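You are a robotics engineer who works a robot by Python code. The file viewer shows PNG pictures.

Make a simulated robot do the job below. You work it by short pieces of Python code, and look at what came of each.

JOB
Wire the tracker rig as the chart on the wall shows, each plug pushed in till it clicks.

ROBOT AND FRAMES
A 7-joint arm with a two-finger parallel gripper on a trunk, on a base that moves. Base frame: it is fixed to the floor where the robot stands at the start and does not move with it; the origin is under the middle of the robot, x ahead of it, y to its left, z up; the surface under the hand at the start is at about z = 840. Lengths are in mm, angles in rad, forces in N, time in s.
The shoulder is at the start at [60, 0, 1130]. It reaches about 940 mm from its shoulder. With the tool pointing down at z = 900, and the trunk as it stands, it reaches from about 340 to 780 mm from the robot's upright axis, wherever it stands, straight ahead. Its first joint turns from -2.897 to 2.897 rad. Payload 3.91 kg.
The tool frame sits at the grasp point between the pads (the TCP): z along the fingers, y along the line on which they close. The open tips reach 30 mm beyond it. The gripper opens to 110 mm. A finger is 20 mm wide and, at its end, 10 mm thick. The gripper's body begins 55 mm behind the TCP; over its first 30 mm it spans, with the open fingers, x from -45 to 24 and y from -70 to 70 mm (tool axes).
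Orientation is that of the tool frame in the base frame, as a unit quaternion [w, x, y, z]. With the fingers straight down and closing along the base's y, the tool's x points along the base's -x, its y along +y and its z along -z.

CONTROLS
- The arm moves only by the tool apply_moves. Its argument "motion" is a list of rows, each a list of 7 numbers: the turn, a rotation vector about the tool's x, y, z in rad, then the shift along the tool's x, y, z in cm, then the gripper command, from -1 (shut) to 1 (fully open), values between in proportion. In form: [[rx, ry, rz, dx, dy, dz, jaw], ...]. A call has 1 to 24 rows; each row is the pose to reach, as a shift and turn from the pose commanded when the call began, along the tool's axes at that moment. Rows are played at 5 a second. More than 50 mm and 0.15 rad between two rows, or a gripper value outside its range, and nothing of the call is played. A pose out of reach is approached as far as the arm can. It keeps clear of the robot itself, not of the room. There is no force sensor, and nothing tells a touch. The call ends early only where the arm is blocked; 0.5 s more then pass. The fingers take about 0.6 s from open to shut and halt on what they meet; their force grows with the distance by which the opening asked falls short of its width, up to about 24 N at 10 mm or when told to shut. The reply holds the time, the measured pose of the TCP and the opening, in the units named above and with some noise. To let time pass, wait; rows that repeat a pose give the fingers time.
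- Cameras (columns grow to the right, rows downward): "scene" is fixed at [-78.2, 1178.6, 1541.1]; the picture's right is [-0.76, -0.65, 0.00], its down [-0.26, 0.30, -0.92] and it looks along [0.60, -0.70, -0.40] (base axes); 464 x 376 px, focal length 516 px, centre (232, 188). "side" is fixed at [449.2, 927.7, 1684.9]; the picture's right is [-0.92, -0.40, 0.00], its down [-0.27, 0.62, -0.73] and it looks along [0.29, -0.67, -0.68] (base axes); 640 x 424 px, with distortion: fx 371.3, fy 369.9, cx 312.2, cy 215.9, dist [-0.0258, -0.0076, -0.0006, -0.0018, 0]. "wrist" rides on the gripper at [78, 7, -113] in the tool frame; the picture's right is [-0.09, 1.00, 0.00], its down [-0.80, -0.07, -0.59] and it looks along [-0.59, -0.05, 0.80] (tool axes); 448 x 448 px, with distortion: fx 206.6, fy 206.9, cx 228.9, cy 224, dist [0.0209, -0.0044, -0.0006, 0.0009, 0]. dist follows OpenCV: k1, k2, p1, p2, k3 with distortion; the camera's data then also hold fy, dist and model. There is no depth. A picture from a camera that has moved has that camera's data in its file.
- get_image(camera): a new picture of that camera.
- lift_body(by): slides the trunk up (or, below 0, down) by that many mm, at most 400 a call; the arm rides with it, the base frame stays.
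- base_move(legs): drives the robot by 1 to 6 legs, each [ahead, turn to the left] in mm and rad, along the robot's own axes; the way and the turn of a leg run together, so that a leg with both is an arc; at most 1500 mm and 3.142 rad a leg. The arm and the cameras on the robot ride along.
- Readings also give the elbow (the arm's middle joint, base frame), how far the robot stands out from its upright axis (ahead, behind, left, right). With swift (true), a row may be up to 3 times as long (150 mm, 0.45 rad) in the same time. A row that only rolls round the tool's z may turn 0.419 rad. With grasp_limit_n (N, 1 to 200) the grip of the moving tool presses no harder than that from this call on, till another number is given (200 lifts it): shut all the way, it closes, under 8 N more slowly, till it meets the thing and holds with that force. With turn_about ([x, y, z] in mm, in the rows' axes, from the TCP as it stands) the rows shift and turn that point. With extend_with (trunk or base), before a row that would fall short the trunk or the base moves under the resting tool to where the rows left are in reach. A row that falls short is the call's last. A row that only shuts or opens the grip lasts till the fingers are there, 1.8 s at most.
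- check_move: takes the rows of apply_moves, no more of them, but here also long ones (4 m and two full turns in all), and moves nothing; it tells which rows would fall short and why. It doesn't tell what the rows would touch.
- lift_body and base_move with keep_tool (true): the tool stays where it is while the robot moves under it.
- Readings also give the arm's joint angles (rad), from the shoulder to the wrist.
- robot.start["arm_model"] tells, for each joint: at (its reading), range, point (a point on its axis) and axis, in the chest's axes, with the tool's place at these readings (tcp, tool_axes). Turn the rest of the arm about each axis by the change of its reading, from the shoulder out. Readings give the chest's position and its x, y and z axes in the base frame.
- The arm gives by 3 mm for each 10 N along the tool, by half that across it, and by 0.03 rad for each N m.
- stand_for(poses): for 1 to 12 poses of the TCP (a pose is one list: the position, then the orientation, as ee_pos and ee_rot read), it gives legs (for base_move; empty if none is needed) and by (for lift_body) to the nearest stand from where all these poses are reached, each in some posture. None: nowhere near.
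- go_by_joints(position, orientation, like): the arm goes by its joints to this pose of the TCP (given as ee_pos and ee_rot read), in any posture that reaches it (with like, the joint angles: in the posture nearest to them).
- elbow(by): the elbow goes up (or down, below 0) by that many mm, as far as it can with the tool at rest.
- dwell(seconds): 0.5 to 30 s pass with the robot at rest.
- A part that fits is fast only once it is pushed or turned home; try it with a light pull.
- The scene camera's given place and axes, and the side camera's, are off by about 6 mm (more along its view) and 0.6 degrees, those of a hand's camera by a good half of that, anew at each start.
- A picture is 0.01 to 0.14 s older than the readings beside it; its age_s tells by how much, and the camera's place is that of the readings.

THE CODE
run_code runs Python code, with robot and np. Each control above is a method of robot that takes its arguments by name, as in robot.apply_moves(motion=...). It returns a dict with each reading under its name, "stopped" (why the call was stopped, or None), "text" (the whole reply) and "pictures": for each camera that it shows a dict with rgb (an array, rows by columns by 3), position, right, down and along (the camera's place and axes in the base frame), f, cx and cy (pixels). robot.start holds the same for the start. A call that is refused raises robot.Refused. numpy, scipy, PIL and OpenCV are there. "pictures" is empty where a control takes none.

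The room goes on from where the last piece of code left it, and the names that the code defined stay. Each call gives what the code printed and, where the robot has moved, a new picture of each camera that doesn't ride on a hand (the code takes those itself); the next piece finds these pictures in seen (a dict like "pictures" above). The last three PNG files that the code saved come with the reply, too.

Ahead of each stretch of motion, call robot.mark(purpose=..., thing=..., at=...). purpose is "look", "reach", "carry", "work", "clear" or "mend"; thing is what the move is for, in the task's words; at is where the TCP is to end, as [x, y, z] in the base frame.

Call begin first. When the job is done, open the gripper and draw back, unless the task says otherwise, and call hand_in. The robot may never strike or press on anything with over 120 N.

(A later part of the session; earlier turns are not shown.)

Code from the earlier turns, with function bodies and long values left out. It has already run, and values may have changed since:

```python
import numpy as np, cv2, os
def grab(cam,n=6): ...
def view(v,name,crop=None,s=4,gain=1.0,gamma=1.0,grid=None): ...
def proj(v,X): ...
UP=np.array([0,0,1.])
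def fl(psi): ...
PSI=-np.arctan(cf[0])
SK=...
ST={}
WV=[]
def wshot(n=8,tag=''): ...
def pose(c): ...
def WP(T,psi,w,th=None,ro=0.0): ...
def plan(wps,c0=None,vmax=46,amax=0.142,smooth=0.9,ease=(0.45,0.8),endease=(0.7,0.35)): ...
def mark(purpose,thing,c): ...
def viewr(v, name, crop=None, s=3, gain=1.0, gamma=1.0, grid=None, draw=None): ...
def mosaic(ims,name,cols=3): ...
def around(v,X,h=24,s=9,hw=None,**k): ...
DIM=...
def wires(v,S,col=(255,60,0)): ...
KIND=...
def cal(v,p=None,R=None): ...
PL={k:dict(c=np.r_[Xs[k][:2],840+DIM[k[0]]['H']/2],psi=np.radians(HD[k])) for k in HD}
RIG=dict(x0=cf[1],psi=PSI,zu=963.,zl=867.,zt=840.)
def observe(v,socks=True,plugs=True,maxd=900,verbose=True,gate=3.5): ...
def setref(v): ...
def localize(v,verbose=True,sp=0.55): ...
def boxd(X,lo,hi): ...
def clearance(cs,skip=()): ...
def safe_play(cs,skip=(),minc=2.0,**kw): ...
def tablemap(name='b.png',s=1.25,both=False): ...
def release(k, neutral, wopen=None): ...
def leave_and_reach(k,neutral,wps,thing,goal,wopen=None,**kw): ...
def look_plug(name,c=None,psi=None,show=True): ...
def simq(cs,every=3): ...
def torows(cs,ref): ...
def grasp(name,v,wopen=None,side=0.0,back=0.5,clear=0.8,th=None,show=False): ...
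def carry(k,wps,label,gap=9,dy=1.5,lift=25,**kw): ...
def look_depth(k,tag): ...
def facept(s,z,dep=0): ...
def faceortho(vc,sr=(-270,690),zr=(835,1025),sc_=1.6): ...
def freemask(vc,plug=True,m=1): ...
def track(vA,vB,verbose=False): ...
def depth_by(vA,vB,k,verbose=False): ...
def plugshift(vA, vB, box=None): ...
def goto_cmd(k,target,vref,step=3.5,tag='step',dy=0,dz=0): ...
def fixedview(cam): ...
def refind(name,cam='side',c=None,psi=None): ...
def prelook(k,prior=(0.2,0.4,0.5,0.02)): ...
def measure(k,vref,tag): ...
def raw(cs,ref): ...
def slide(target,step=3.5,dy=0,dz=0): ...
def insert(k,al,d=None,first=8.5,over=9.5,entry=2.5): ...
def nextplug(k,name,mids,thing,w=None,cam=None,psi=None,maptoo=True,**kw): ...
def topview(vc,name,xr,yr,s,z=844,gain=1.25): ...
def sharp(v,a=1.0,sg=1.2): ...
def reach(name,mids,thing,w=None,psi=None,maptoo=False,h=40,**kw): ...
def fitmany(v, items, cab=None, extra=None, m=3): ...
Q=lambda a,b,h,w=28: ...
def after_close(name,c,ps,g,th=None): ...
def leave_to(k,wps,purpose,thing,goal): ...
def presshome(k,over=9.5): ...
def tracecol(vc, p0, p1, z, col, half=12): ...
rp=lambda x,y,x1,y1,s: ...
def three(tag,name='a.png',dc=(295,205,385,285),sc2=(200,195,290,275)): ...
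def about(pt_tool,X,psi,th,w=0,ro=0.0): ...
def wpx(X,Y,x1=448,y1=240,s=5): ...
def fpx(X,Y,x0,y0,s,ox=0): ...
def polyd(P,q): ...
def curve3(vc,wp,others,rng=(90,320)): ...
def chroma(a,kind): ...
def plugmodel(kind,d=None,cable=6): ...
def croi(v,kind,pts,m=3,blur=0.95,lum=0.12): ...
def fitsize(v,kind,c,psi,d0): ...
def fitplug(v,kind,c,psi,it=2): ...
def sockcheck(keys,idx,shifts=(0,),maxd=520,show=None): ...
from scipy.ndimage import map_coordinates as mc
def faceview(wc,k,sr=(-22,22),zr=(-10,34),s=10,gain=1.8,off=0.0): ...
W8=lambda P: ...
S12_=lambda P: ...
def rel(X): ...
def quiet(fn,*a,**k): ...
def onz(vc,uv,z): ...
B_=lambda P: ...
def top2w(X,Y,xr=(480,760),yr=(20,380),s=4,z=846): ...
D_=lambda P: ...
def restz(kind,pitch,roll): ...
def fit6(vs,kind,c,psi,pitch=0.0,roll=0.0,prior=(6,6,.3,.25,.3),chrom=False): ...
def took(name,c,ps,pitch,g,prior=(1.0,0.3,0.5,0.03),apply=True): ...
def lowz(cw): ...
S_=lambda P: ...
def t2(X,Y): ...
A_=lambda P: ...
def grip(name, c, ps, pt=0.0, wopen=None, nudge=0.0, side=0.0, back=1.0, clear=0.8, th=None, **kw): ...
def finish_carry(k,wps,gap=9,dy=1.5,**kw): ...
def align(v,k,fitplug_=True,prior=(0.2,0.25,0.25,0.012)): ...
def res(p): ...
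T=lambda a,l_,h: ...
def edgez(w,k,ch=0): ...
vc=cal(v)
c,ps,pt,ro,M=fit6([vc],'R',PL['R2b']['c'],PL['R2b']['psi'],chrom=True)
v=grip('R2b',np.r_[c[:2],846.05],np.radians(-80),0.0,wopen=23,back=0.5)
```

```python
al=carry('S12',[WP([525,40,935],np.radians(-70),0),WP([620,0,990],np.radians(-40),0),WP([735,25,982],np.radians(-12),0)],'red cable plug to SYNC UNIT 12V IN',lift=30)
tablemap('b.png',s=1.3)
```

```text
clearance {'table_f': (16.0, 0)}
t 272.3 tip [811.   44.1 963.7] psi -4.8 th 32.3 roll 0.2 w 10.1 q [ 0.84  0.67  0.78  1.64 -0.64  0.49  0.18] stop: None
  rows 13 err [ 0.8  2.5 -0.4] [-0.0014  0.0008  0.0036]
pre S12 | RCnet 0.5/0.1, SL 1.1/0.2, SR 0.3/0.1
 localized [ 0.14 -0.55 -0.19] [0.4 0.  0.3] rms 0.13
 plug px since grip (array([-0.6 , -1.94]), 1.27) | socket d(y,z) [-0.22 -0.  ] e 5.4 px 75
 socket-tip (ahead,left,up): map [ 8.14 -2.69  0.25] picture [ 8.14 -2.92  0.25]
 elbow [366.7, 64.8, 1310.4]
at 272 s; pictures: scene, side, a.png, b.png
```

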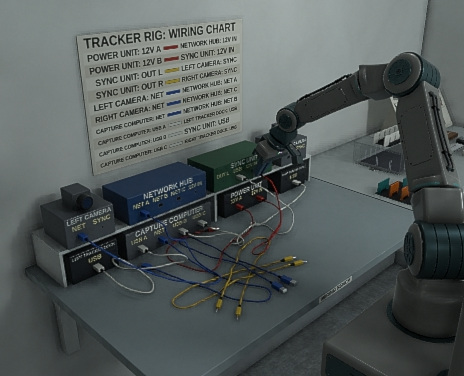

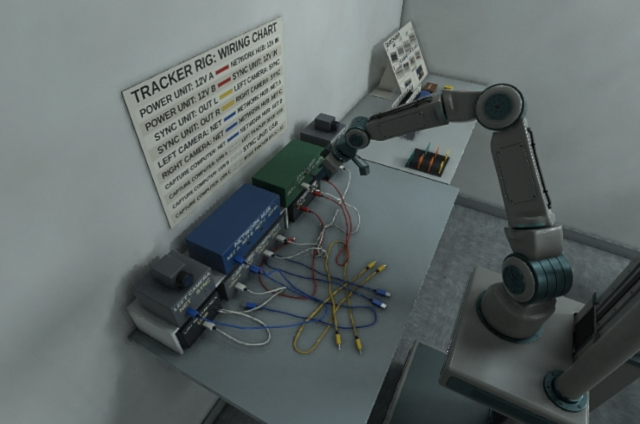

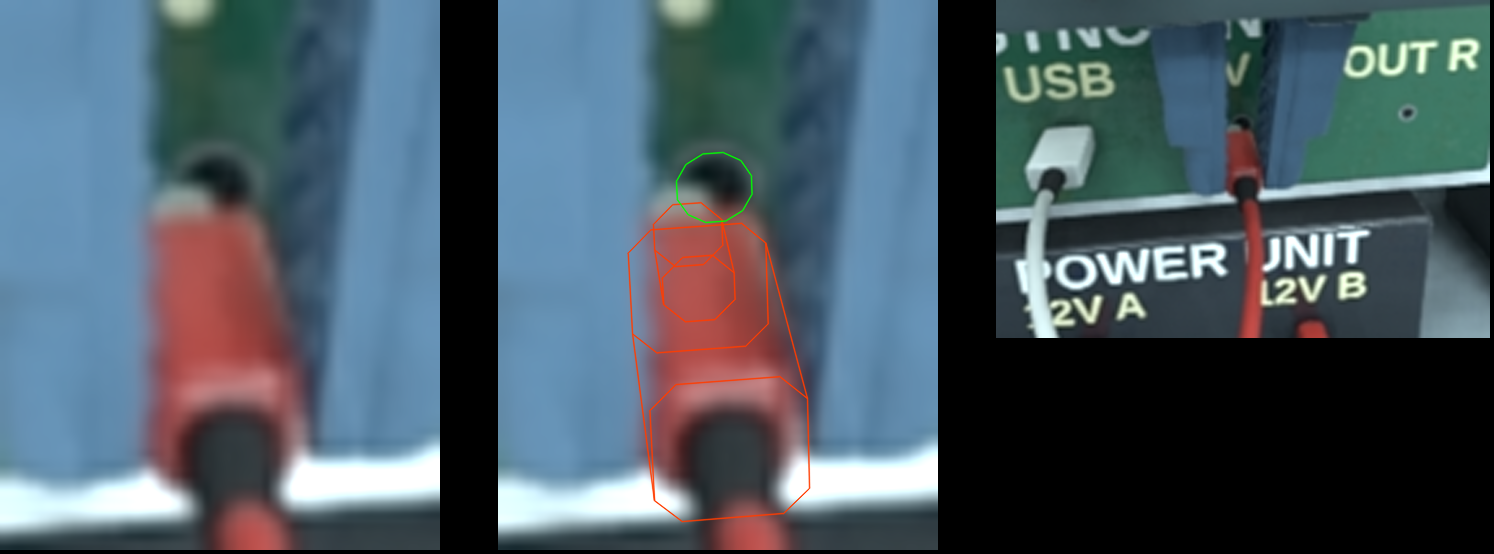

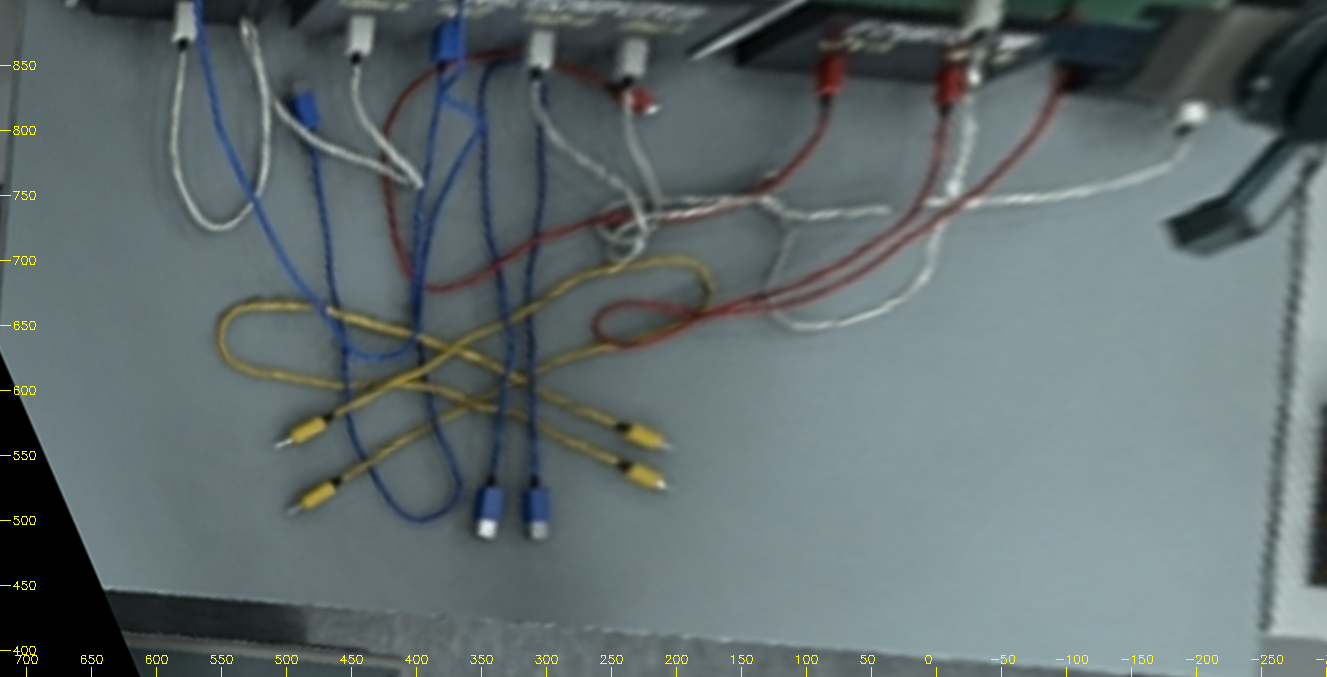

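```python
ok=insert('S12',al,d=(8.14,-3.0,-0.15),over=7.5)
for i in (-3,-2,-1): print(WV[i]['tag'],[float(x) for x in edgez(WV[i],'S12')])
mosaic([faceview(cal(WV[i]),'S12',sr=(-12,12),zr=(-8,30),s=12,gain=1.6) for i in (-3,-2,-1)],'b.png',3)
```

```text
correction [ 8.14 -3.   -0.15]
 in cmd 8.5 depth 3.64 (of 9.5) lag 4.9 left -0.46 up -0.13 | read [-5.4 -0.   0.5] [ -1. -11.   5.] plug px [ 0.04 -0.04] 0.09 w 10.1 
 home cmd 16.5 depth 4.55 (of 9.5) lag 11.9 left -0.34 up 0.02 | read [-12.4   1.2   0.6] [ -2. -28.   7.] plug px [-0.07 -0.15] 0.14 w 10.1 
 pull cmd 2.7 depth 4.71 (of 9.5) lag -2.1 left -0.28 up 0.15 | read [1.5 0.6 1. ] [-1.  3.  4.] plug px [-0.19 -0.32] 0.15 w 10.1 
 CHECK IT
in S12 [3.89, 15.48, -11.58]
home S12 [4.3, 15.35, -11.05]
pull S12 [4.15, 15.0, -10.85]
at 276 s; pictures: scene, side, a.png, b.png
```

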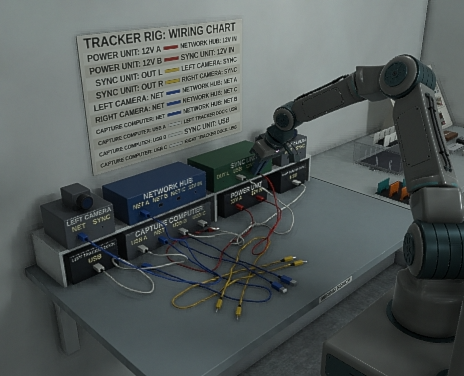

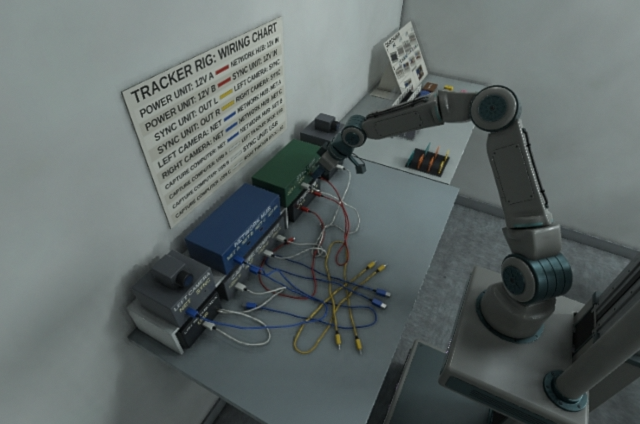

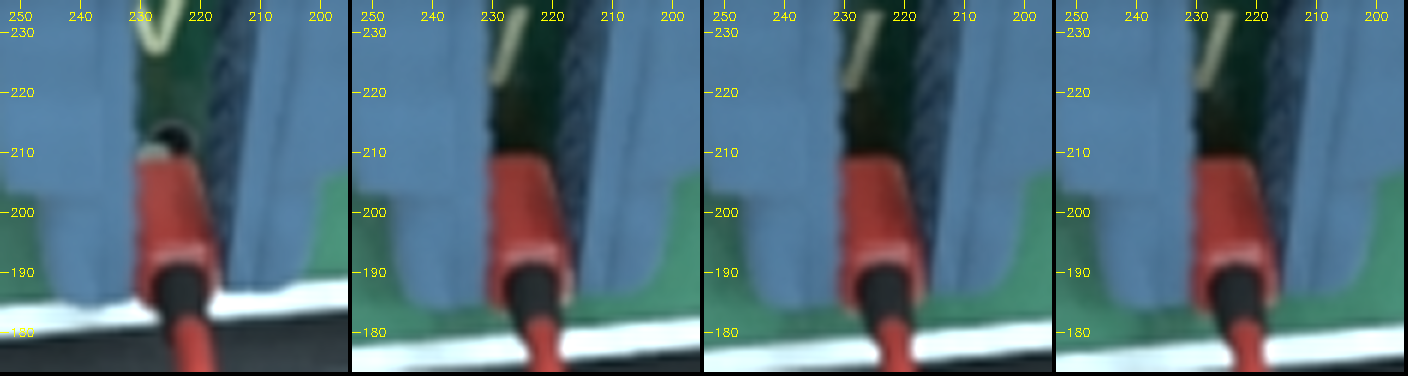

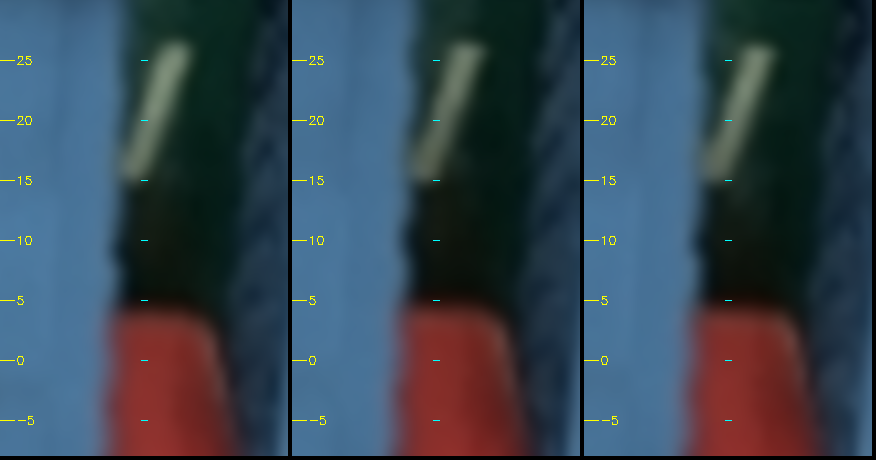

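```python
print([(i,w['tag']) for i,w in enumerate(WV)][-14:])
f,l=fl(PSI)
def planview(wc,k,z=5.25,sr=(-14,14),ar=(-46,6),s=10,gain=1.8):
    S,A=np.meshgrid(np.arange(sr[1],sr[0],-1/s),np.arange(ar[1],ar[0],-1/s))
    X=SK[k]+z*UP+S.ravel()[:,None]*l+A.ravel()[:,None]*f; uv=proj(wc,X)
    a=np.stack([mc(wc['f32'][...,j],[uv[:,1],uv[:,0]],order=3,mode='nearest') for j in range(3)],-1).reshape(*S.shape,3)
    a=np.ascontiguousarray(np.clip(a*gain,0,255).astype(np.uint8))
    for q in range(-45,6,5):
        Y=int((ar[1]-q)*s); cv2.line(a,(0,Y),(14,Y),(255,255,0),1); cv2.putText(a,str(q),(16,Y+4),0,0.4,(255,255,0),1); cv2.line(a,(a.shape[1]//2-3,Y),(a.shape[1]//2+3,Y),(0,255,255),1)
    cv2.putText(a,k,(a.shape[1]-50,15),0,0.5,(255,255,255),1)
    return a
ims=[planview(cal(WV[i]),k) for i,k in ((129,'PA'),(129,'PB'),(135,'PA'),(135,'PB'),(82,'PA'),(125,'PB'),(-1,'S12'))]
mosaic(ims,'a.png',7)
```

```text
[(125, 'pull PB'), (126, 'hover W3b'), (127, 'grasp W3b'), (128, 'pre SU'), (129, 'pre SU'), (130, 'in SU'), (131, 'home SU'), (132, 'pull SU'), (133, 'hover R2b'), (134, 'grasp R2b'), (135, 'pre S12'), (136, 'in S12'), (137, 'home S12'), (138, 'pull S12')]
at 276 s; pictures: a.png
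```

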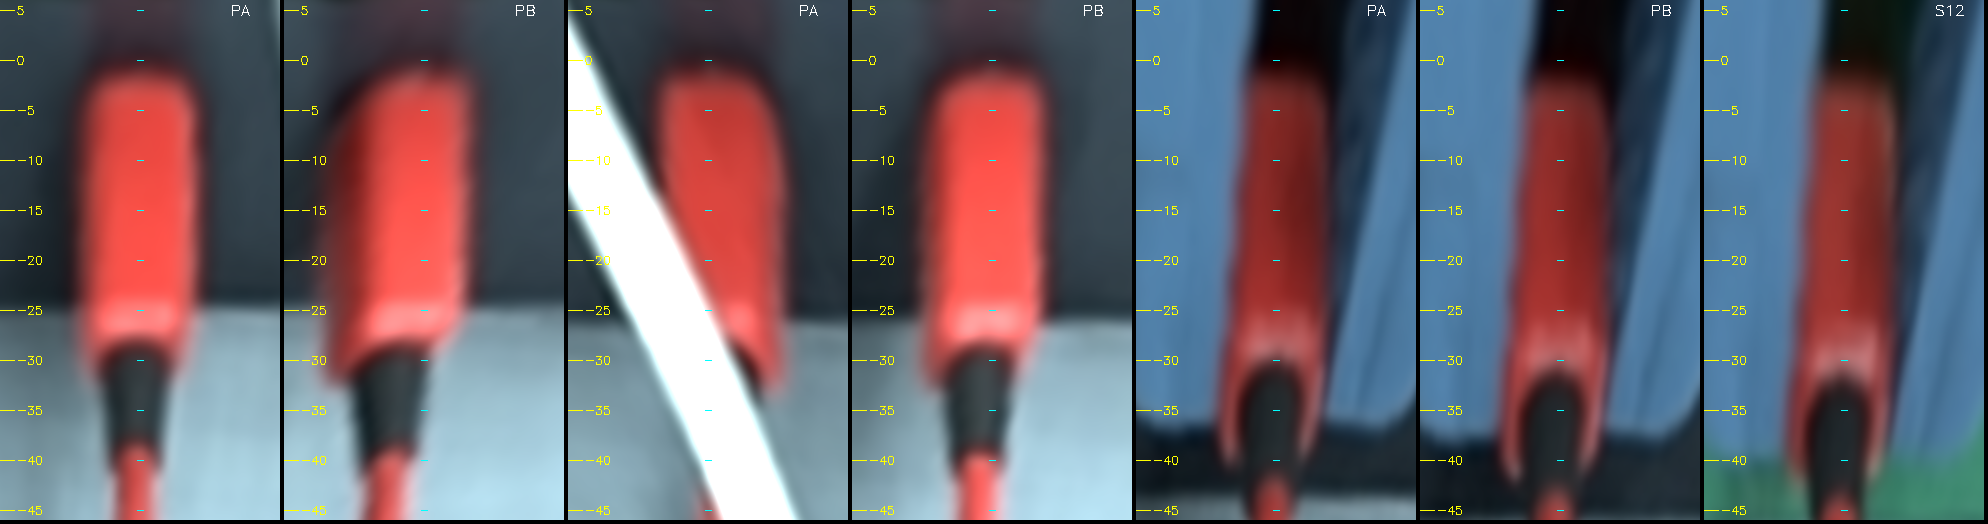

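```python
print({k:np.round(s,1).tolist() for k,s in SK.items()})
print([(i,w['tag']) for i,w in enumerate(WV)][84:122])
gs=grab('side',6); gc=grab('scene',6)
mosaic([view(gs,None,(235,215,345,310),8,1.7,0.9,10),view(gc,None,(150,205,260,300),8,2.0,0.9,10)],'a.png',2)
mosaic([viewr(WV[129],None,(0,0,448,448),2.1,1.3,0.9),viewr(WV[117],None,(0,0,448,448),2.1,1.3,0.9)],'b.png',2)
```

```text
{'LCnet': [887.9, 615.6, 963.3], 'LCsync': [882.9, 555.8, 963.3], 'HA': [873.4, 441.2, 963.3], 'HB': [868.4, 381.4, 963.3], 'HC': [863.5, 321.6, 963.3], 'H12': [858.5, 261.8, 963.3], 'CA': [874.7, 456.2, 867.4], 'CN': [869.3, 391.4, 867.4], 'CB': [863.5, 321.6, 867.4], 'CC': [857.7, 251.9, 867.4], 'SU': [844.8, 97.4, 963.3], 'S12': [839.8, 37.6, 963.3], 'RCnet': [825.3, -136.8, 963.3], 'LD': [885.4, 585.7, 867.4], 'SL': [849.8, 157.2, 963.3], 'SR': [834.9, -22.2, 963.3], 'RCsync': [820.4, -196.6, 963.3], 'PA': [845.2, 102.3, 867.4], 'PB': [837.8, 12.6, 867.4], 'RD': [822.8, -167.4, 867.4]}
[(84, 'hover W2a'), (85, 'hover s4'), (86, 'pinch s4'), (87, 'draw s4'), (88, 'heap4'), (89, 'pinch3'), (90, 'swing3'), (91, 'swing3'), (92, 'hover W2b'), (93, 'grasp W2b'), (94, 'pre CC'), (95, 'in CC'), (96, 'home CC'), (97, 'pull CC'), (98, 'at CC'), (99, 'hover W2a'), (100, 'hover W3 strand'), (101, 'pinch W3'), (102, 'W3 across'), (103, 'hover W2a'), (104, 'grasp W2a'), (105, 'to RD'), (106, 'pre RD'), (107, 'pre RD'), (108, 'in RD'), (109, 'home RD'), (110, 'pull RD'), (111, 'hover B3a'), (112, 'grasp B3a'), (113, 'pre HA'), (114, 'in HA'), (115, 'home HA'), (116, 'pull HA'), (117, 'hover R2a'), (118, 'grasp R2a'), (119, 'near R2a'), (120, 'near R2a'), (121, 'grasp R2a')]
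at 276 s; pictures: a.png, b.png
```

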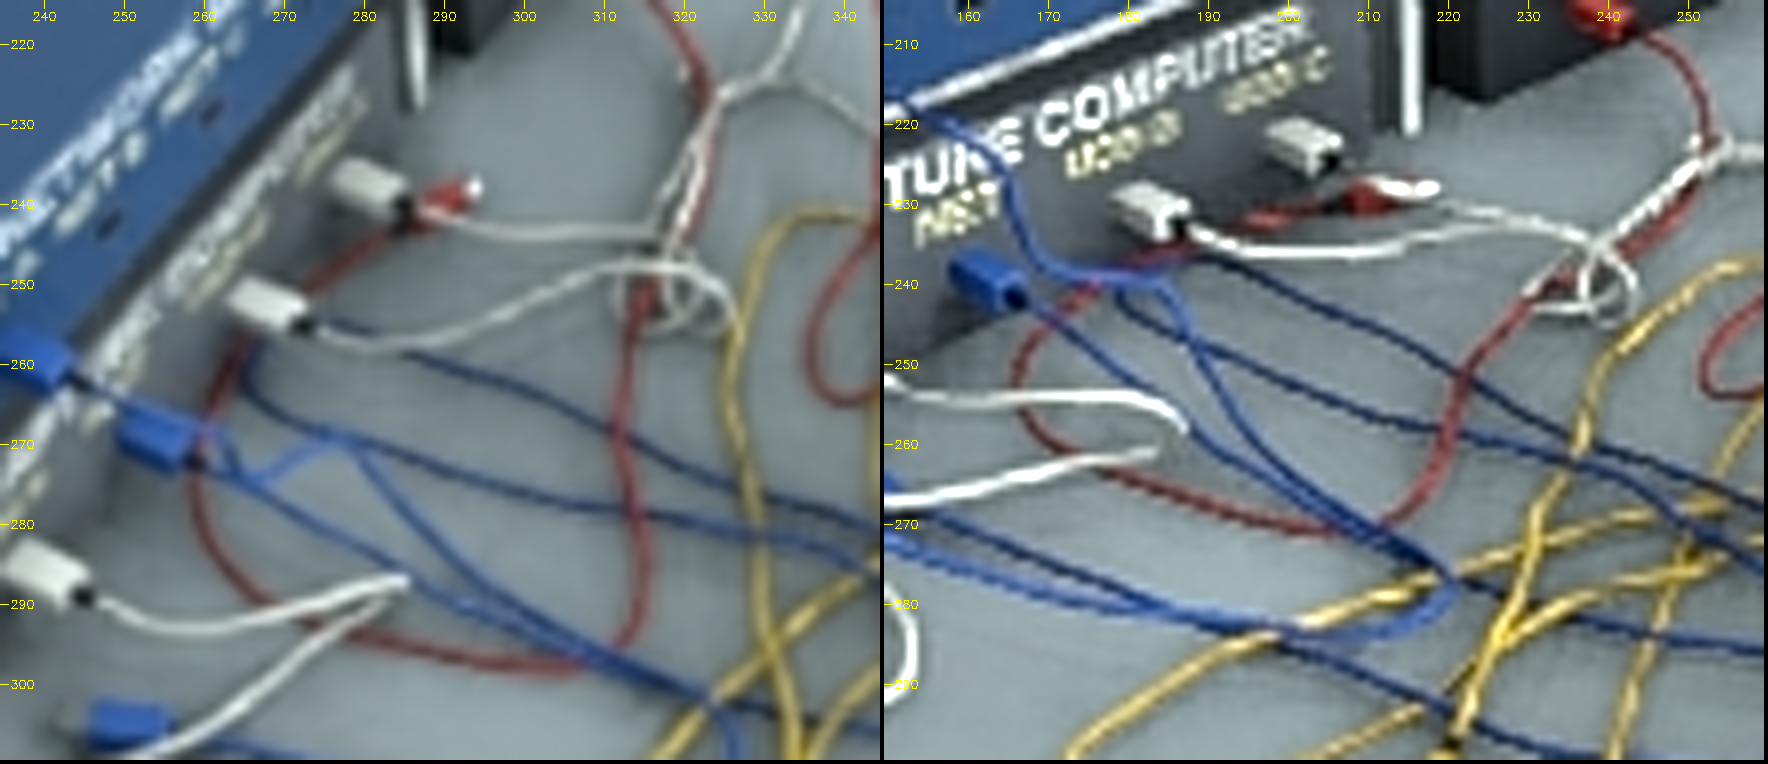

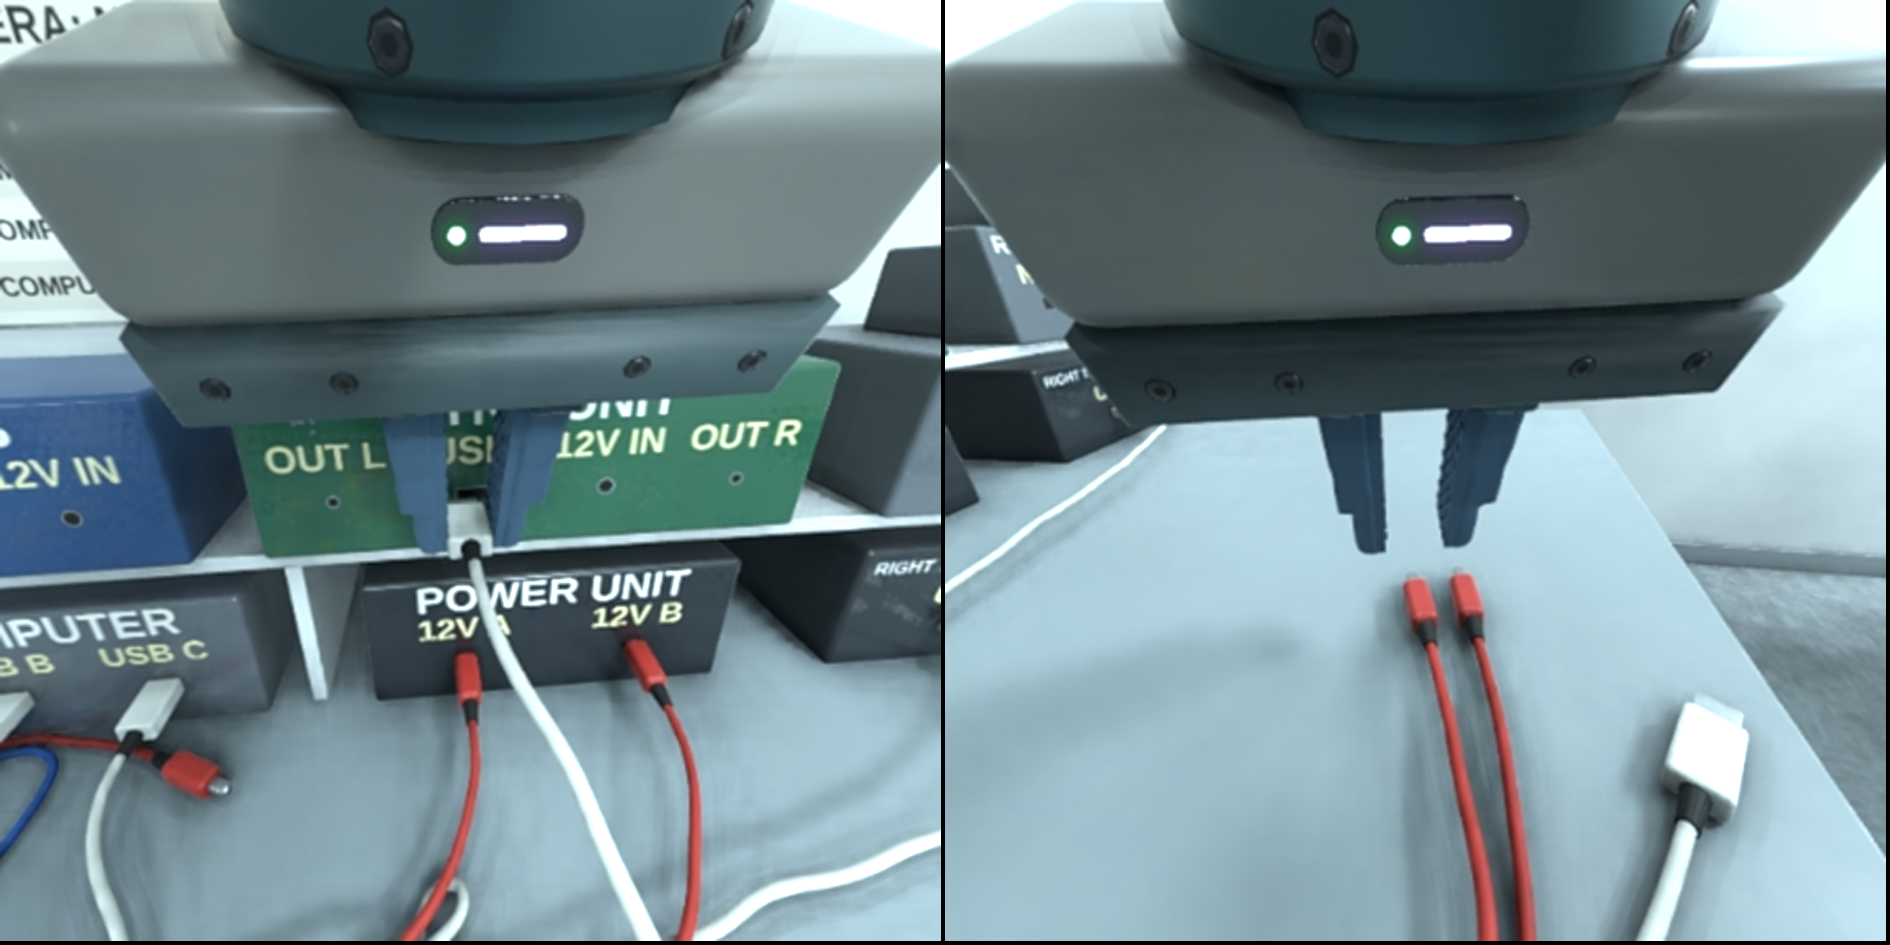

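```python
a=topview(cal(sharp(WV[129],.7)),None,(740,870),(180,340),5.5,z=843.5,gain=1.7)
b=topview(cal(sharp(WV[113],.7)),None,(740,880),(240,400),5.5,z=843.5,gain=1.9)
mosaic([a,b],'a.png',2)
a=topview(cal(sharp(WV[94],.7)),None,(740,870),(180,340),5.5,z=843.5,gain=1.7)
mosaic([a,viewr(WV[113],None,(0,0,200,200),4,1.8,0.9)],'b.png',2)
```

```text
at 276 s; pictures: a.png, b.png
```

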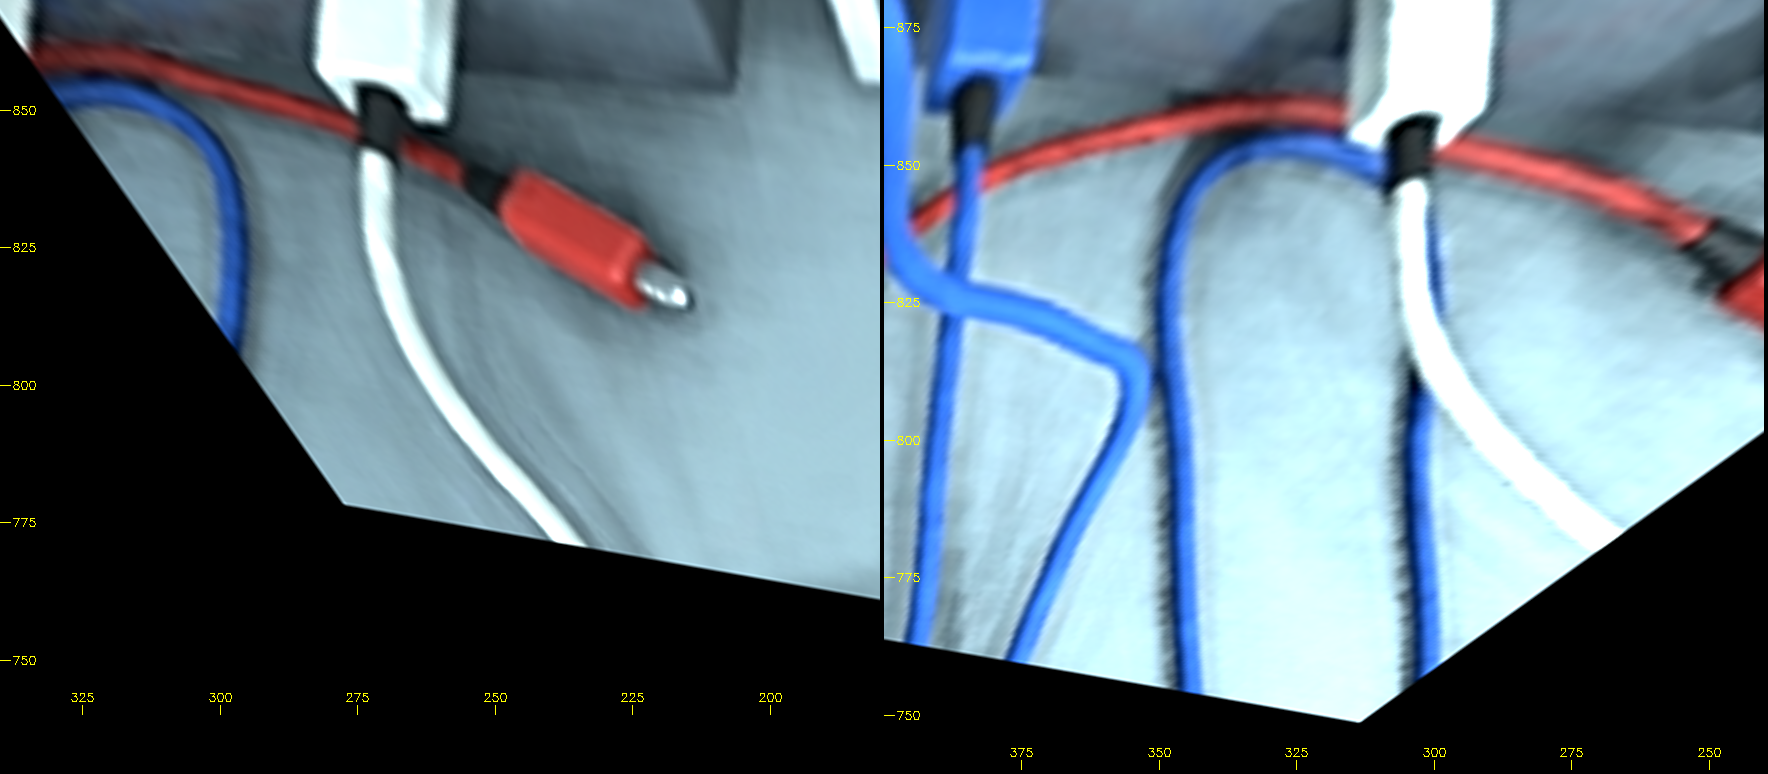

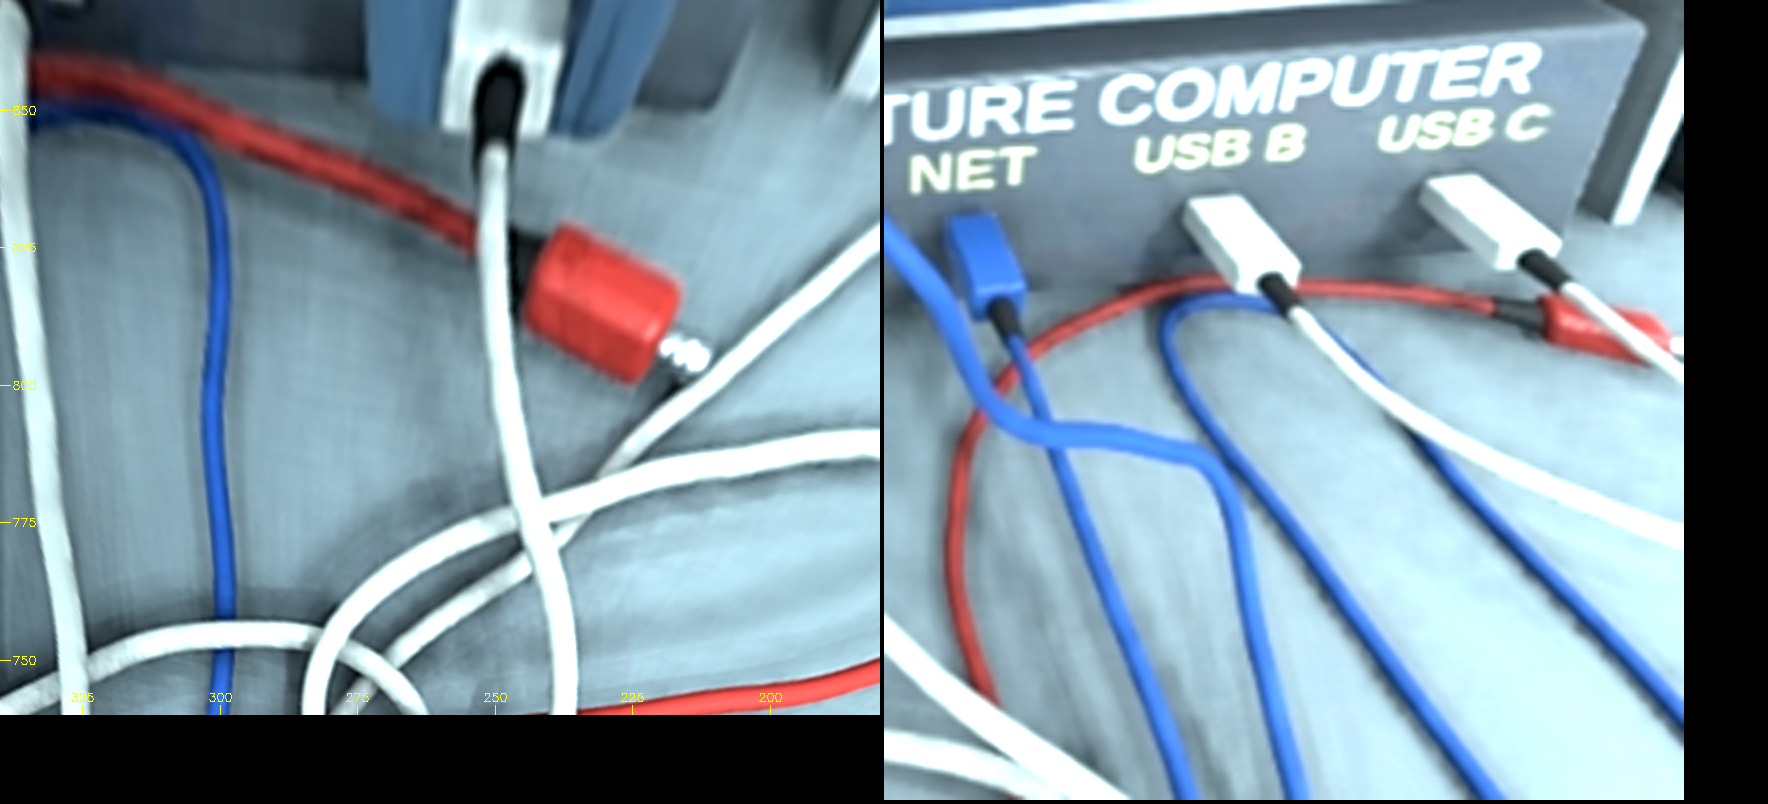

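```python
wc=cal(WV[129]); c,ps,pt,ro,M=fit6([wc],'R',PL['R1a']['c'],PL['R1a']['psi'],chrom=True); PL['R1a']=dict(c=c,psi=ps)
def EDGE(e,psi,w,th=np.radians(35)):
    fp,lp=fl(psi); return WP(np.array(e,float)+10*np.cos(th)*fp+10*np.sin(th)*UP,psi,w,th=th)
hd=ps+np.pi/2; fh,lh=fl(hd); top=np.r_[c[:2],RIG['zt']+10.5]-1.5*lh
hov=EDGE(top+UP*26-10*fh,hd,26)
leave_to('S12',[WP([795,110,1010],np.radians(-10),26,th=np.radians(31)),WP([790,205,965],np.radians(-22),26,th=np.radians(34)),hov],'reach','red cable plug for NETWORK HUB 12V IN',EDGE(top,hd,5))
v=wshot(12,'hover R1a'); observe(v,plugs=False,maxd=330,verbose=False); localize(v); vc=cal(v)
c,ps,pt,ro,M=fit6([vc,wc],'R',c,ps,chrom=True)
mosaic([viewr(v,None,(120,90,330,260),4,1.5,0.9,draw=wires(vc,M)),topview(cal(sharp(v,.7)),None,(730,865),(130,320),5,z=846,gain=1.6)],'a.png',2)
```

```text
[821.9 230.5 848.5] psi/pitch/roll [-117.3   -7.5   39.3] e 4.6 [0.21 0.16 0.01 0.02 0.04]
 clearance {'rig': (11.4, 0), 'CC': (4.3, 8), 'SU': (16.1, 1)} every row is in reach
t 276.2 tip [822.4  38.2 963.9] psi -4.6 th 32.2 roll -0.3 w 25.1 q [ 0.82  0.7   0.76  1.59 -0.64  0.52  0.16] stop: None
  rows 2 err [-1.6 -0.5  0.2] [ 0.0022 -0.0007 -0.0058]
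t 278.5 tip [817.7 229.5 883.6] psi -27.2 th 34.8 roll -0.3 w 25.1 q [-0.05  0.63  0.13  1.8  -1.17  0.41  1.56] stop: None
  rows 9 err [-1.9 -0.5  0.5] [ 0.0015 -0.0037 -0.0056]
[823.3 231.8 847.2] psi/pitch/roll [-118.4   -5.    -2.1] e 11.7 [0.1  0.08 0.01 0.01 0.02]
at 278 s; pictures: scene, side, a.png
```

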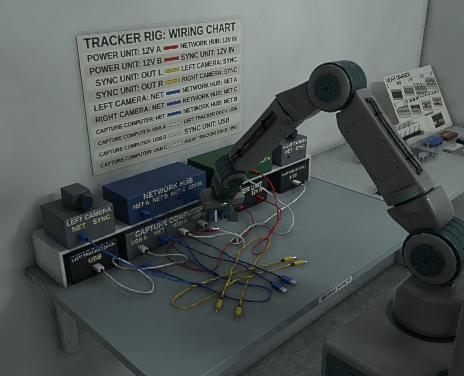

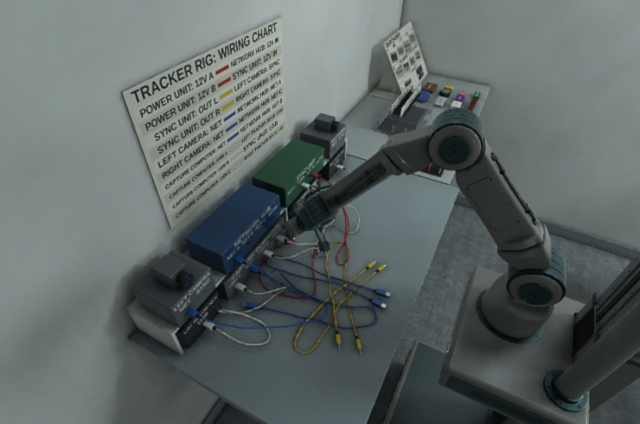

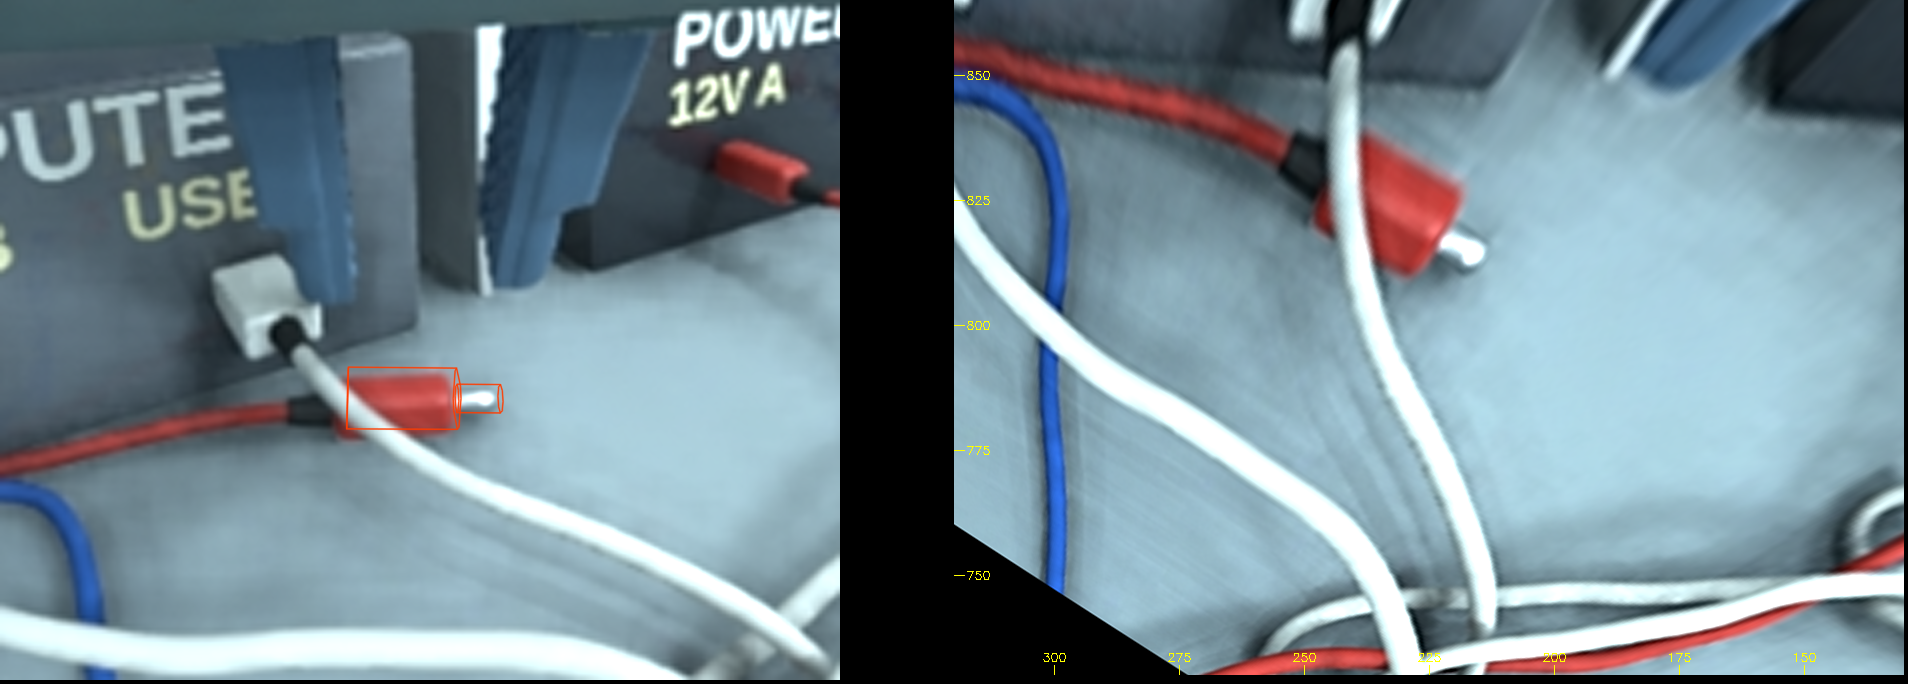

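```python
setref(WV[-1]); zt=RIG['zt']+10.5; D_2=np.radians
E=lambda x,y,dz,h,w=5:EDGE([x,y,zt+dz],D_2(h),w)
down=plan([E(818,229.5,12,-28,7),E(822.0,231,2,-28),E(822.0,231,-2.5,-28)],vmax=14,smooth=0.3,endease=(0.5,0.3))
drag=plan([E(803,200,-2.5,-26),E(791,188,-2.5,-5),E(782,186,-2.5,32)],c0=down[-1],vmax=13,amax=0.125,smooth=0.8,ease=(0.5,0.8),endease=(0.7,0.4))
print(len(down),len(drag),clearance(down),clearance(drag))
mark('reach',ST['thing'],down[-1]); safe_play(down+[down[-1]])
v=wshot(8,'touch R1a'); v['obs']={}; localize(v,False); vc=cal(v)
mosaic([viewr(v,None,(160,130,290,240),6,1.5,0.9)],'a.png',1)
```

```text
5 13 {'rig': (8.6, 4), 'CC': (-2.1, 4), 'table_f': (8.0, 4)} {'rig': (11.6, 0), 'CC': (0.8, 0), 'SU': (10.8, 12), 'table_f': (8.0, 0)}
 clearance {'rig': (8.6, 5), 'CC': (-2.1, 4), 'table_f': (8.0, 4)}
Traceback (most recent call last):
  File "code179", line 6, in <module>
    mark('reach',ST['thing'],down[-1]); safe_play(down+[down[-1]])
                                        ~~~~~~~~~^^^^^^^^^^^^^^^^^
  File "code26", line 30, in safe_play
    if any(v[0]<(minc if k!='table_f' else -0.3) for k,v in cl.items()): raise RuntimeError('too close')
                                                                         ^^^^^^^^^^^^^^^^^^^^^^^^^^^^^^^
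RuntimeError: too close
at 278 s; pictures: none, as the robot has not moved
```

```python
def fingerpts(w):
    P_=[]
    for sg in (1,-1):
        for x in np.linspace(-10,10,9):
            for z in np.arange(30,-25,-2.):
                t=10.5 if z>8 else 17.5
                for y in (0,t/2,t): P_.append([x,sg*(w/2+y),z])
    return np.array(P_)
def near_plug(cs,k):
    f,l=fl(PSI); B=np.array([f,l,UP]); d=DIM[KIND[k]]; out=[]
    for c in cs:
        p,R=pose(c); X=(fingerpts(c[6])@R.T+p-SK[k])@B.T
        out.append((round(boxd(X,np.array([-26.5,-d['W']/2,-d['H']/2]),np.array([0,d['W']/2,d['H']/2])).min(),1),round(boxd(X,np.array([-37,-4,-4]),np.array([-26.5,4,4])).min(),1)))
    return [(float(a),float(b)) for a,b in out]
print(near_plug(down+drag[:3],'CC'))
down=plan([E(816,227,12,-28,6),E(821.2,229.6,2,-28,3),E(821.2,229.6,-2.5,-28,3)],vmax=14,smooth=0.3,endease=(0.5,0.3))
print(near_plug(down,'CC'),clearance(down,('CC',)))
```

```text
[(6.7, 2.3), (4.0, 4.2), (5.0, 4.1), (4.4, -0.0), (2.5, -1.7), (4.8, 2.9), (13.2, 12.5), (24.9, 24.4)]
[(7.0, 2.4), (6.8, 6.8), (8.0, 4.8), (5.9, 0.0), (3.3, -0.3)] {'rig': (9.3, 4), 'table_f': (8.0, 4)}
at 278 s; pictures: none, as the robot has not moved
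```

```python
down=plan([E(816,227,12,-27,6),E(821.0,229.2,2,-26,3),E(821.0,229.2,-2.5,-26,3)],vmax=14,smooth=0.3,endease=(0.5,0.3))
print(near_plug(down,'CC'))
mark('reach',ST['thing'],down[-1]); safe_play(down,skip=('CC',))
v=wshot(8,'touch R1a'); v['obs']={}; localize(v,False); vc=cal(v)
mosaic([viewr(v,None,(160,130,290,240),6,1.5,0.9)],'a.png',1)
```

```text
[(7.0, 2.4), (6.7, 6.8), (8.2, 5.4), (6.3, 0.9), (3.7, 0.4)]
 clearance {'rig': (11.7, 4), 'table_f': (8.0, 4)}
t 279.6 tip [828.4 226.2 857.1] psi -26.1 th 35.1 roll 0.1 w 3.8 q [-0.08  0.69  0.08  1.78 -1.24  0.35  1.63] stop: None
  rows 5 err [0.  0.6 2.5] [-0.0023  0.0015  0.0025]
at 280 s; pictures: scene, side, a.png
```

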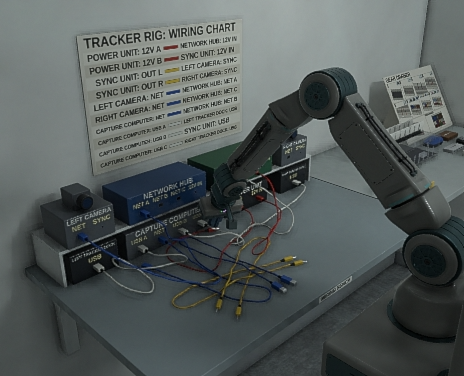

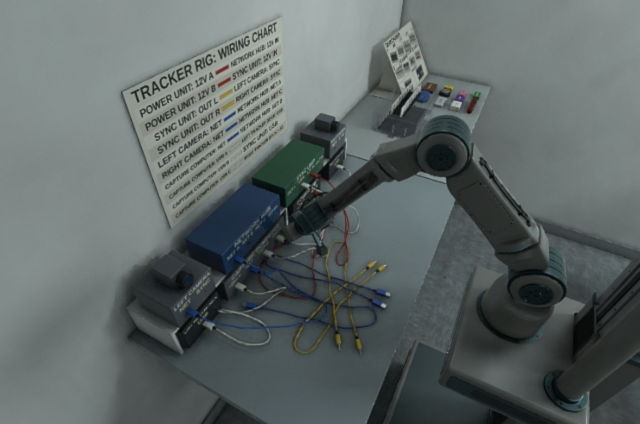

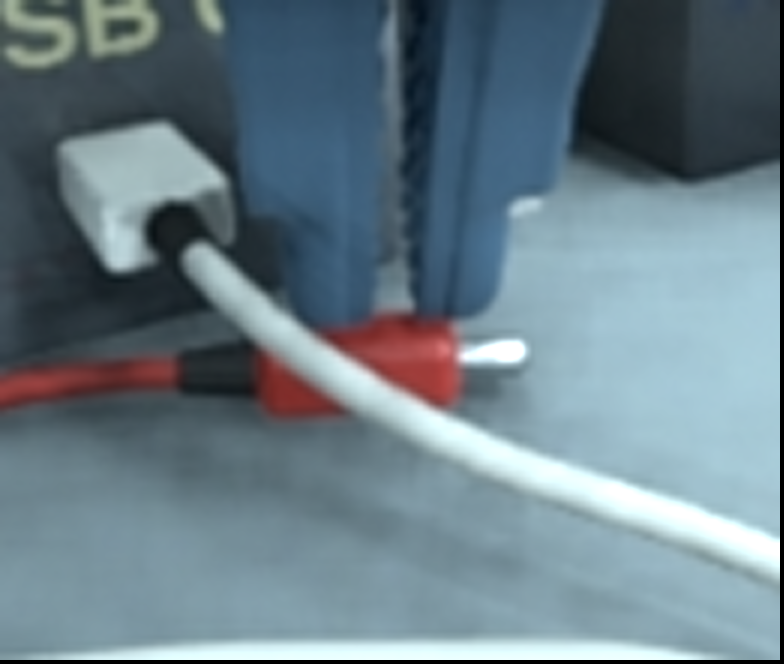

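```python
c0=ST['cmd'].copy()
drag=plan([E(803,198,-2.5,-24,3),E(793,187,-2.5,-12,3)],c0=c0,vmax=14,amax=0.125,smooth=0.6,ease=(0.5,0.8),endease=(0.9,0.6))
mark('work',ST['thing']+' (slide it clear)',drag[-1]); safe_play(drag,skip=('CC',),ref=pose(c0))
v=wshot(8,'drag R1a'); v['obs']={}; localize(v,False); vc=cal(v)
mosaic([viewr(v,None,(140,110,310,240),5,1.5,0.9),topview(cal(sharp(v,.7)),None,(730,865),(130,320),5,z=846,gain=1.6)],'a.png',2)
```

```text
clearance {'rig': (14.6, 0), 'table_f': (8.0, 0)}
t 281.2 tip [802.2 183.5 857.3] psi -12.4 th 35.3 roll 0.6 w 3.8 q [ 0.04  0.63  0.04  1.91 -1.74  0.08  1.83] stop: None
  rows 6 err [ 1.2 -1.8  2.8] [-0.0062  0.0055  0.0098]
at 282 s; pictures: scene, side, a.png
```

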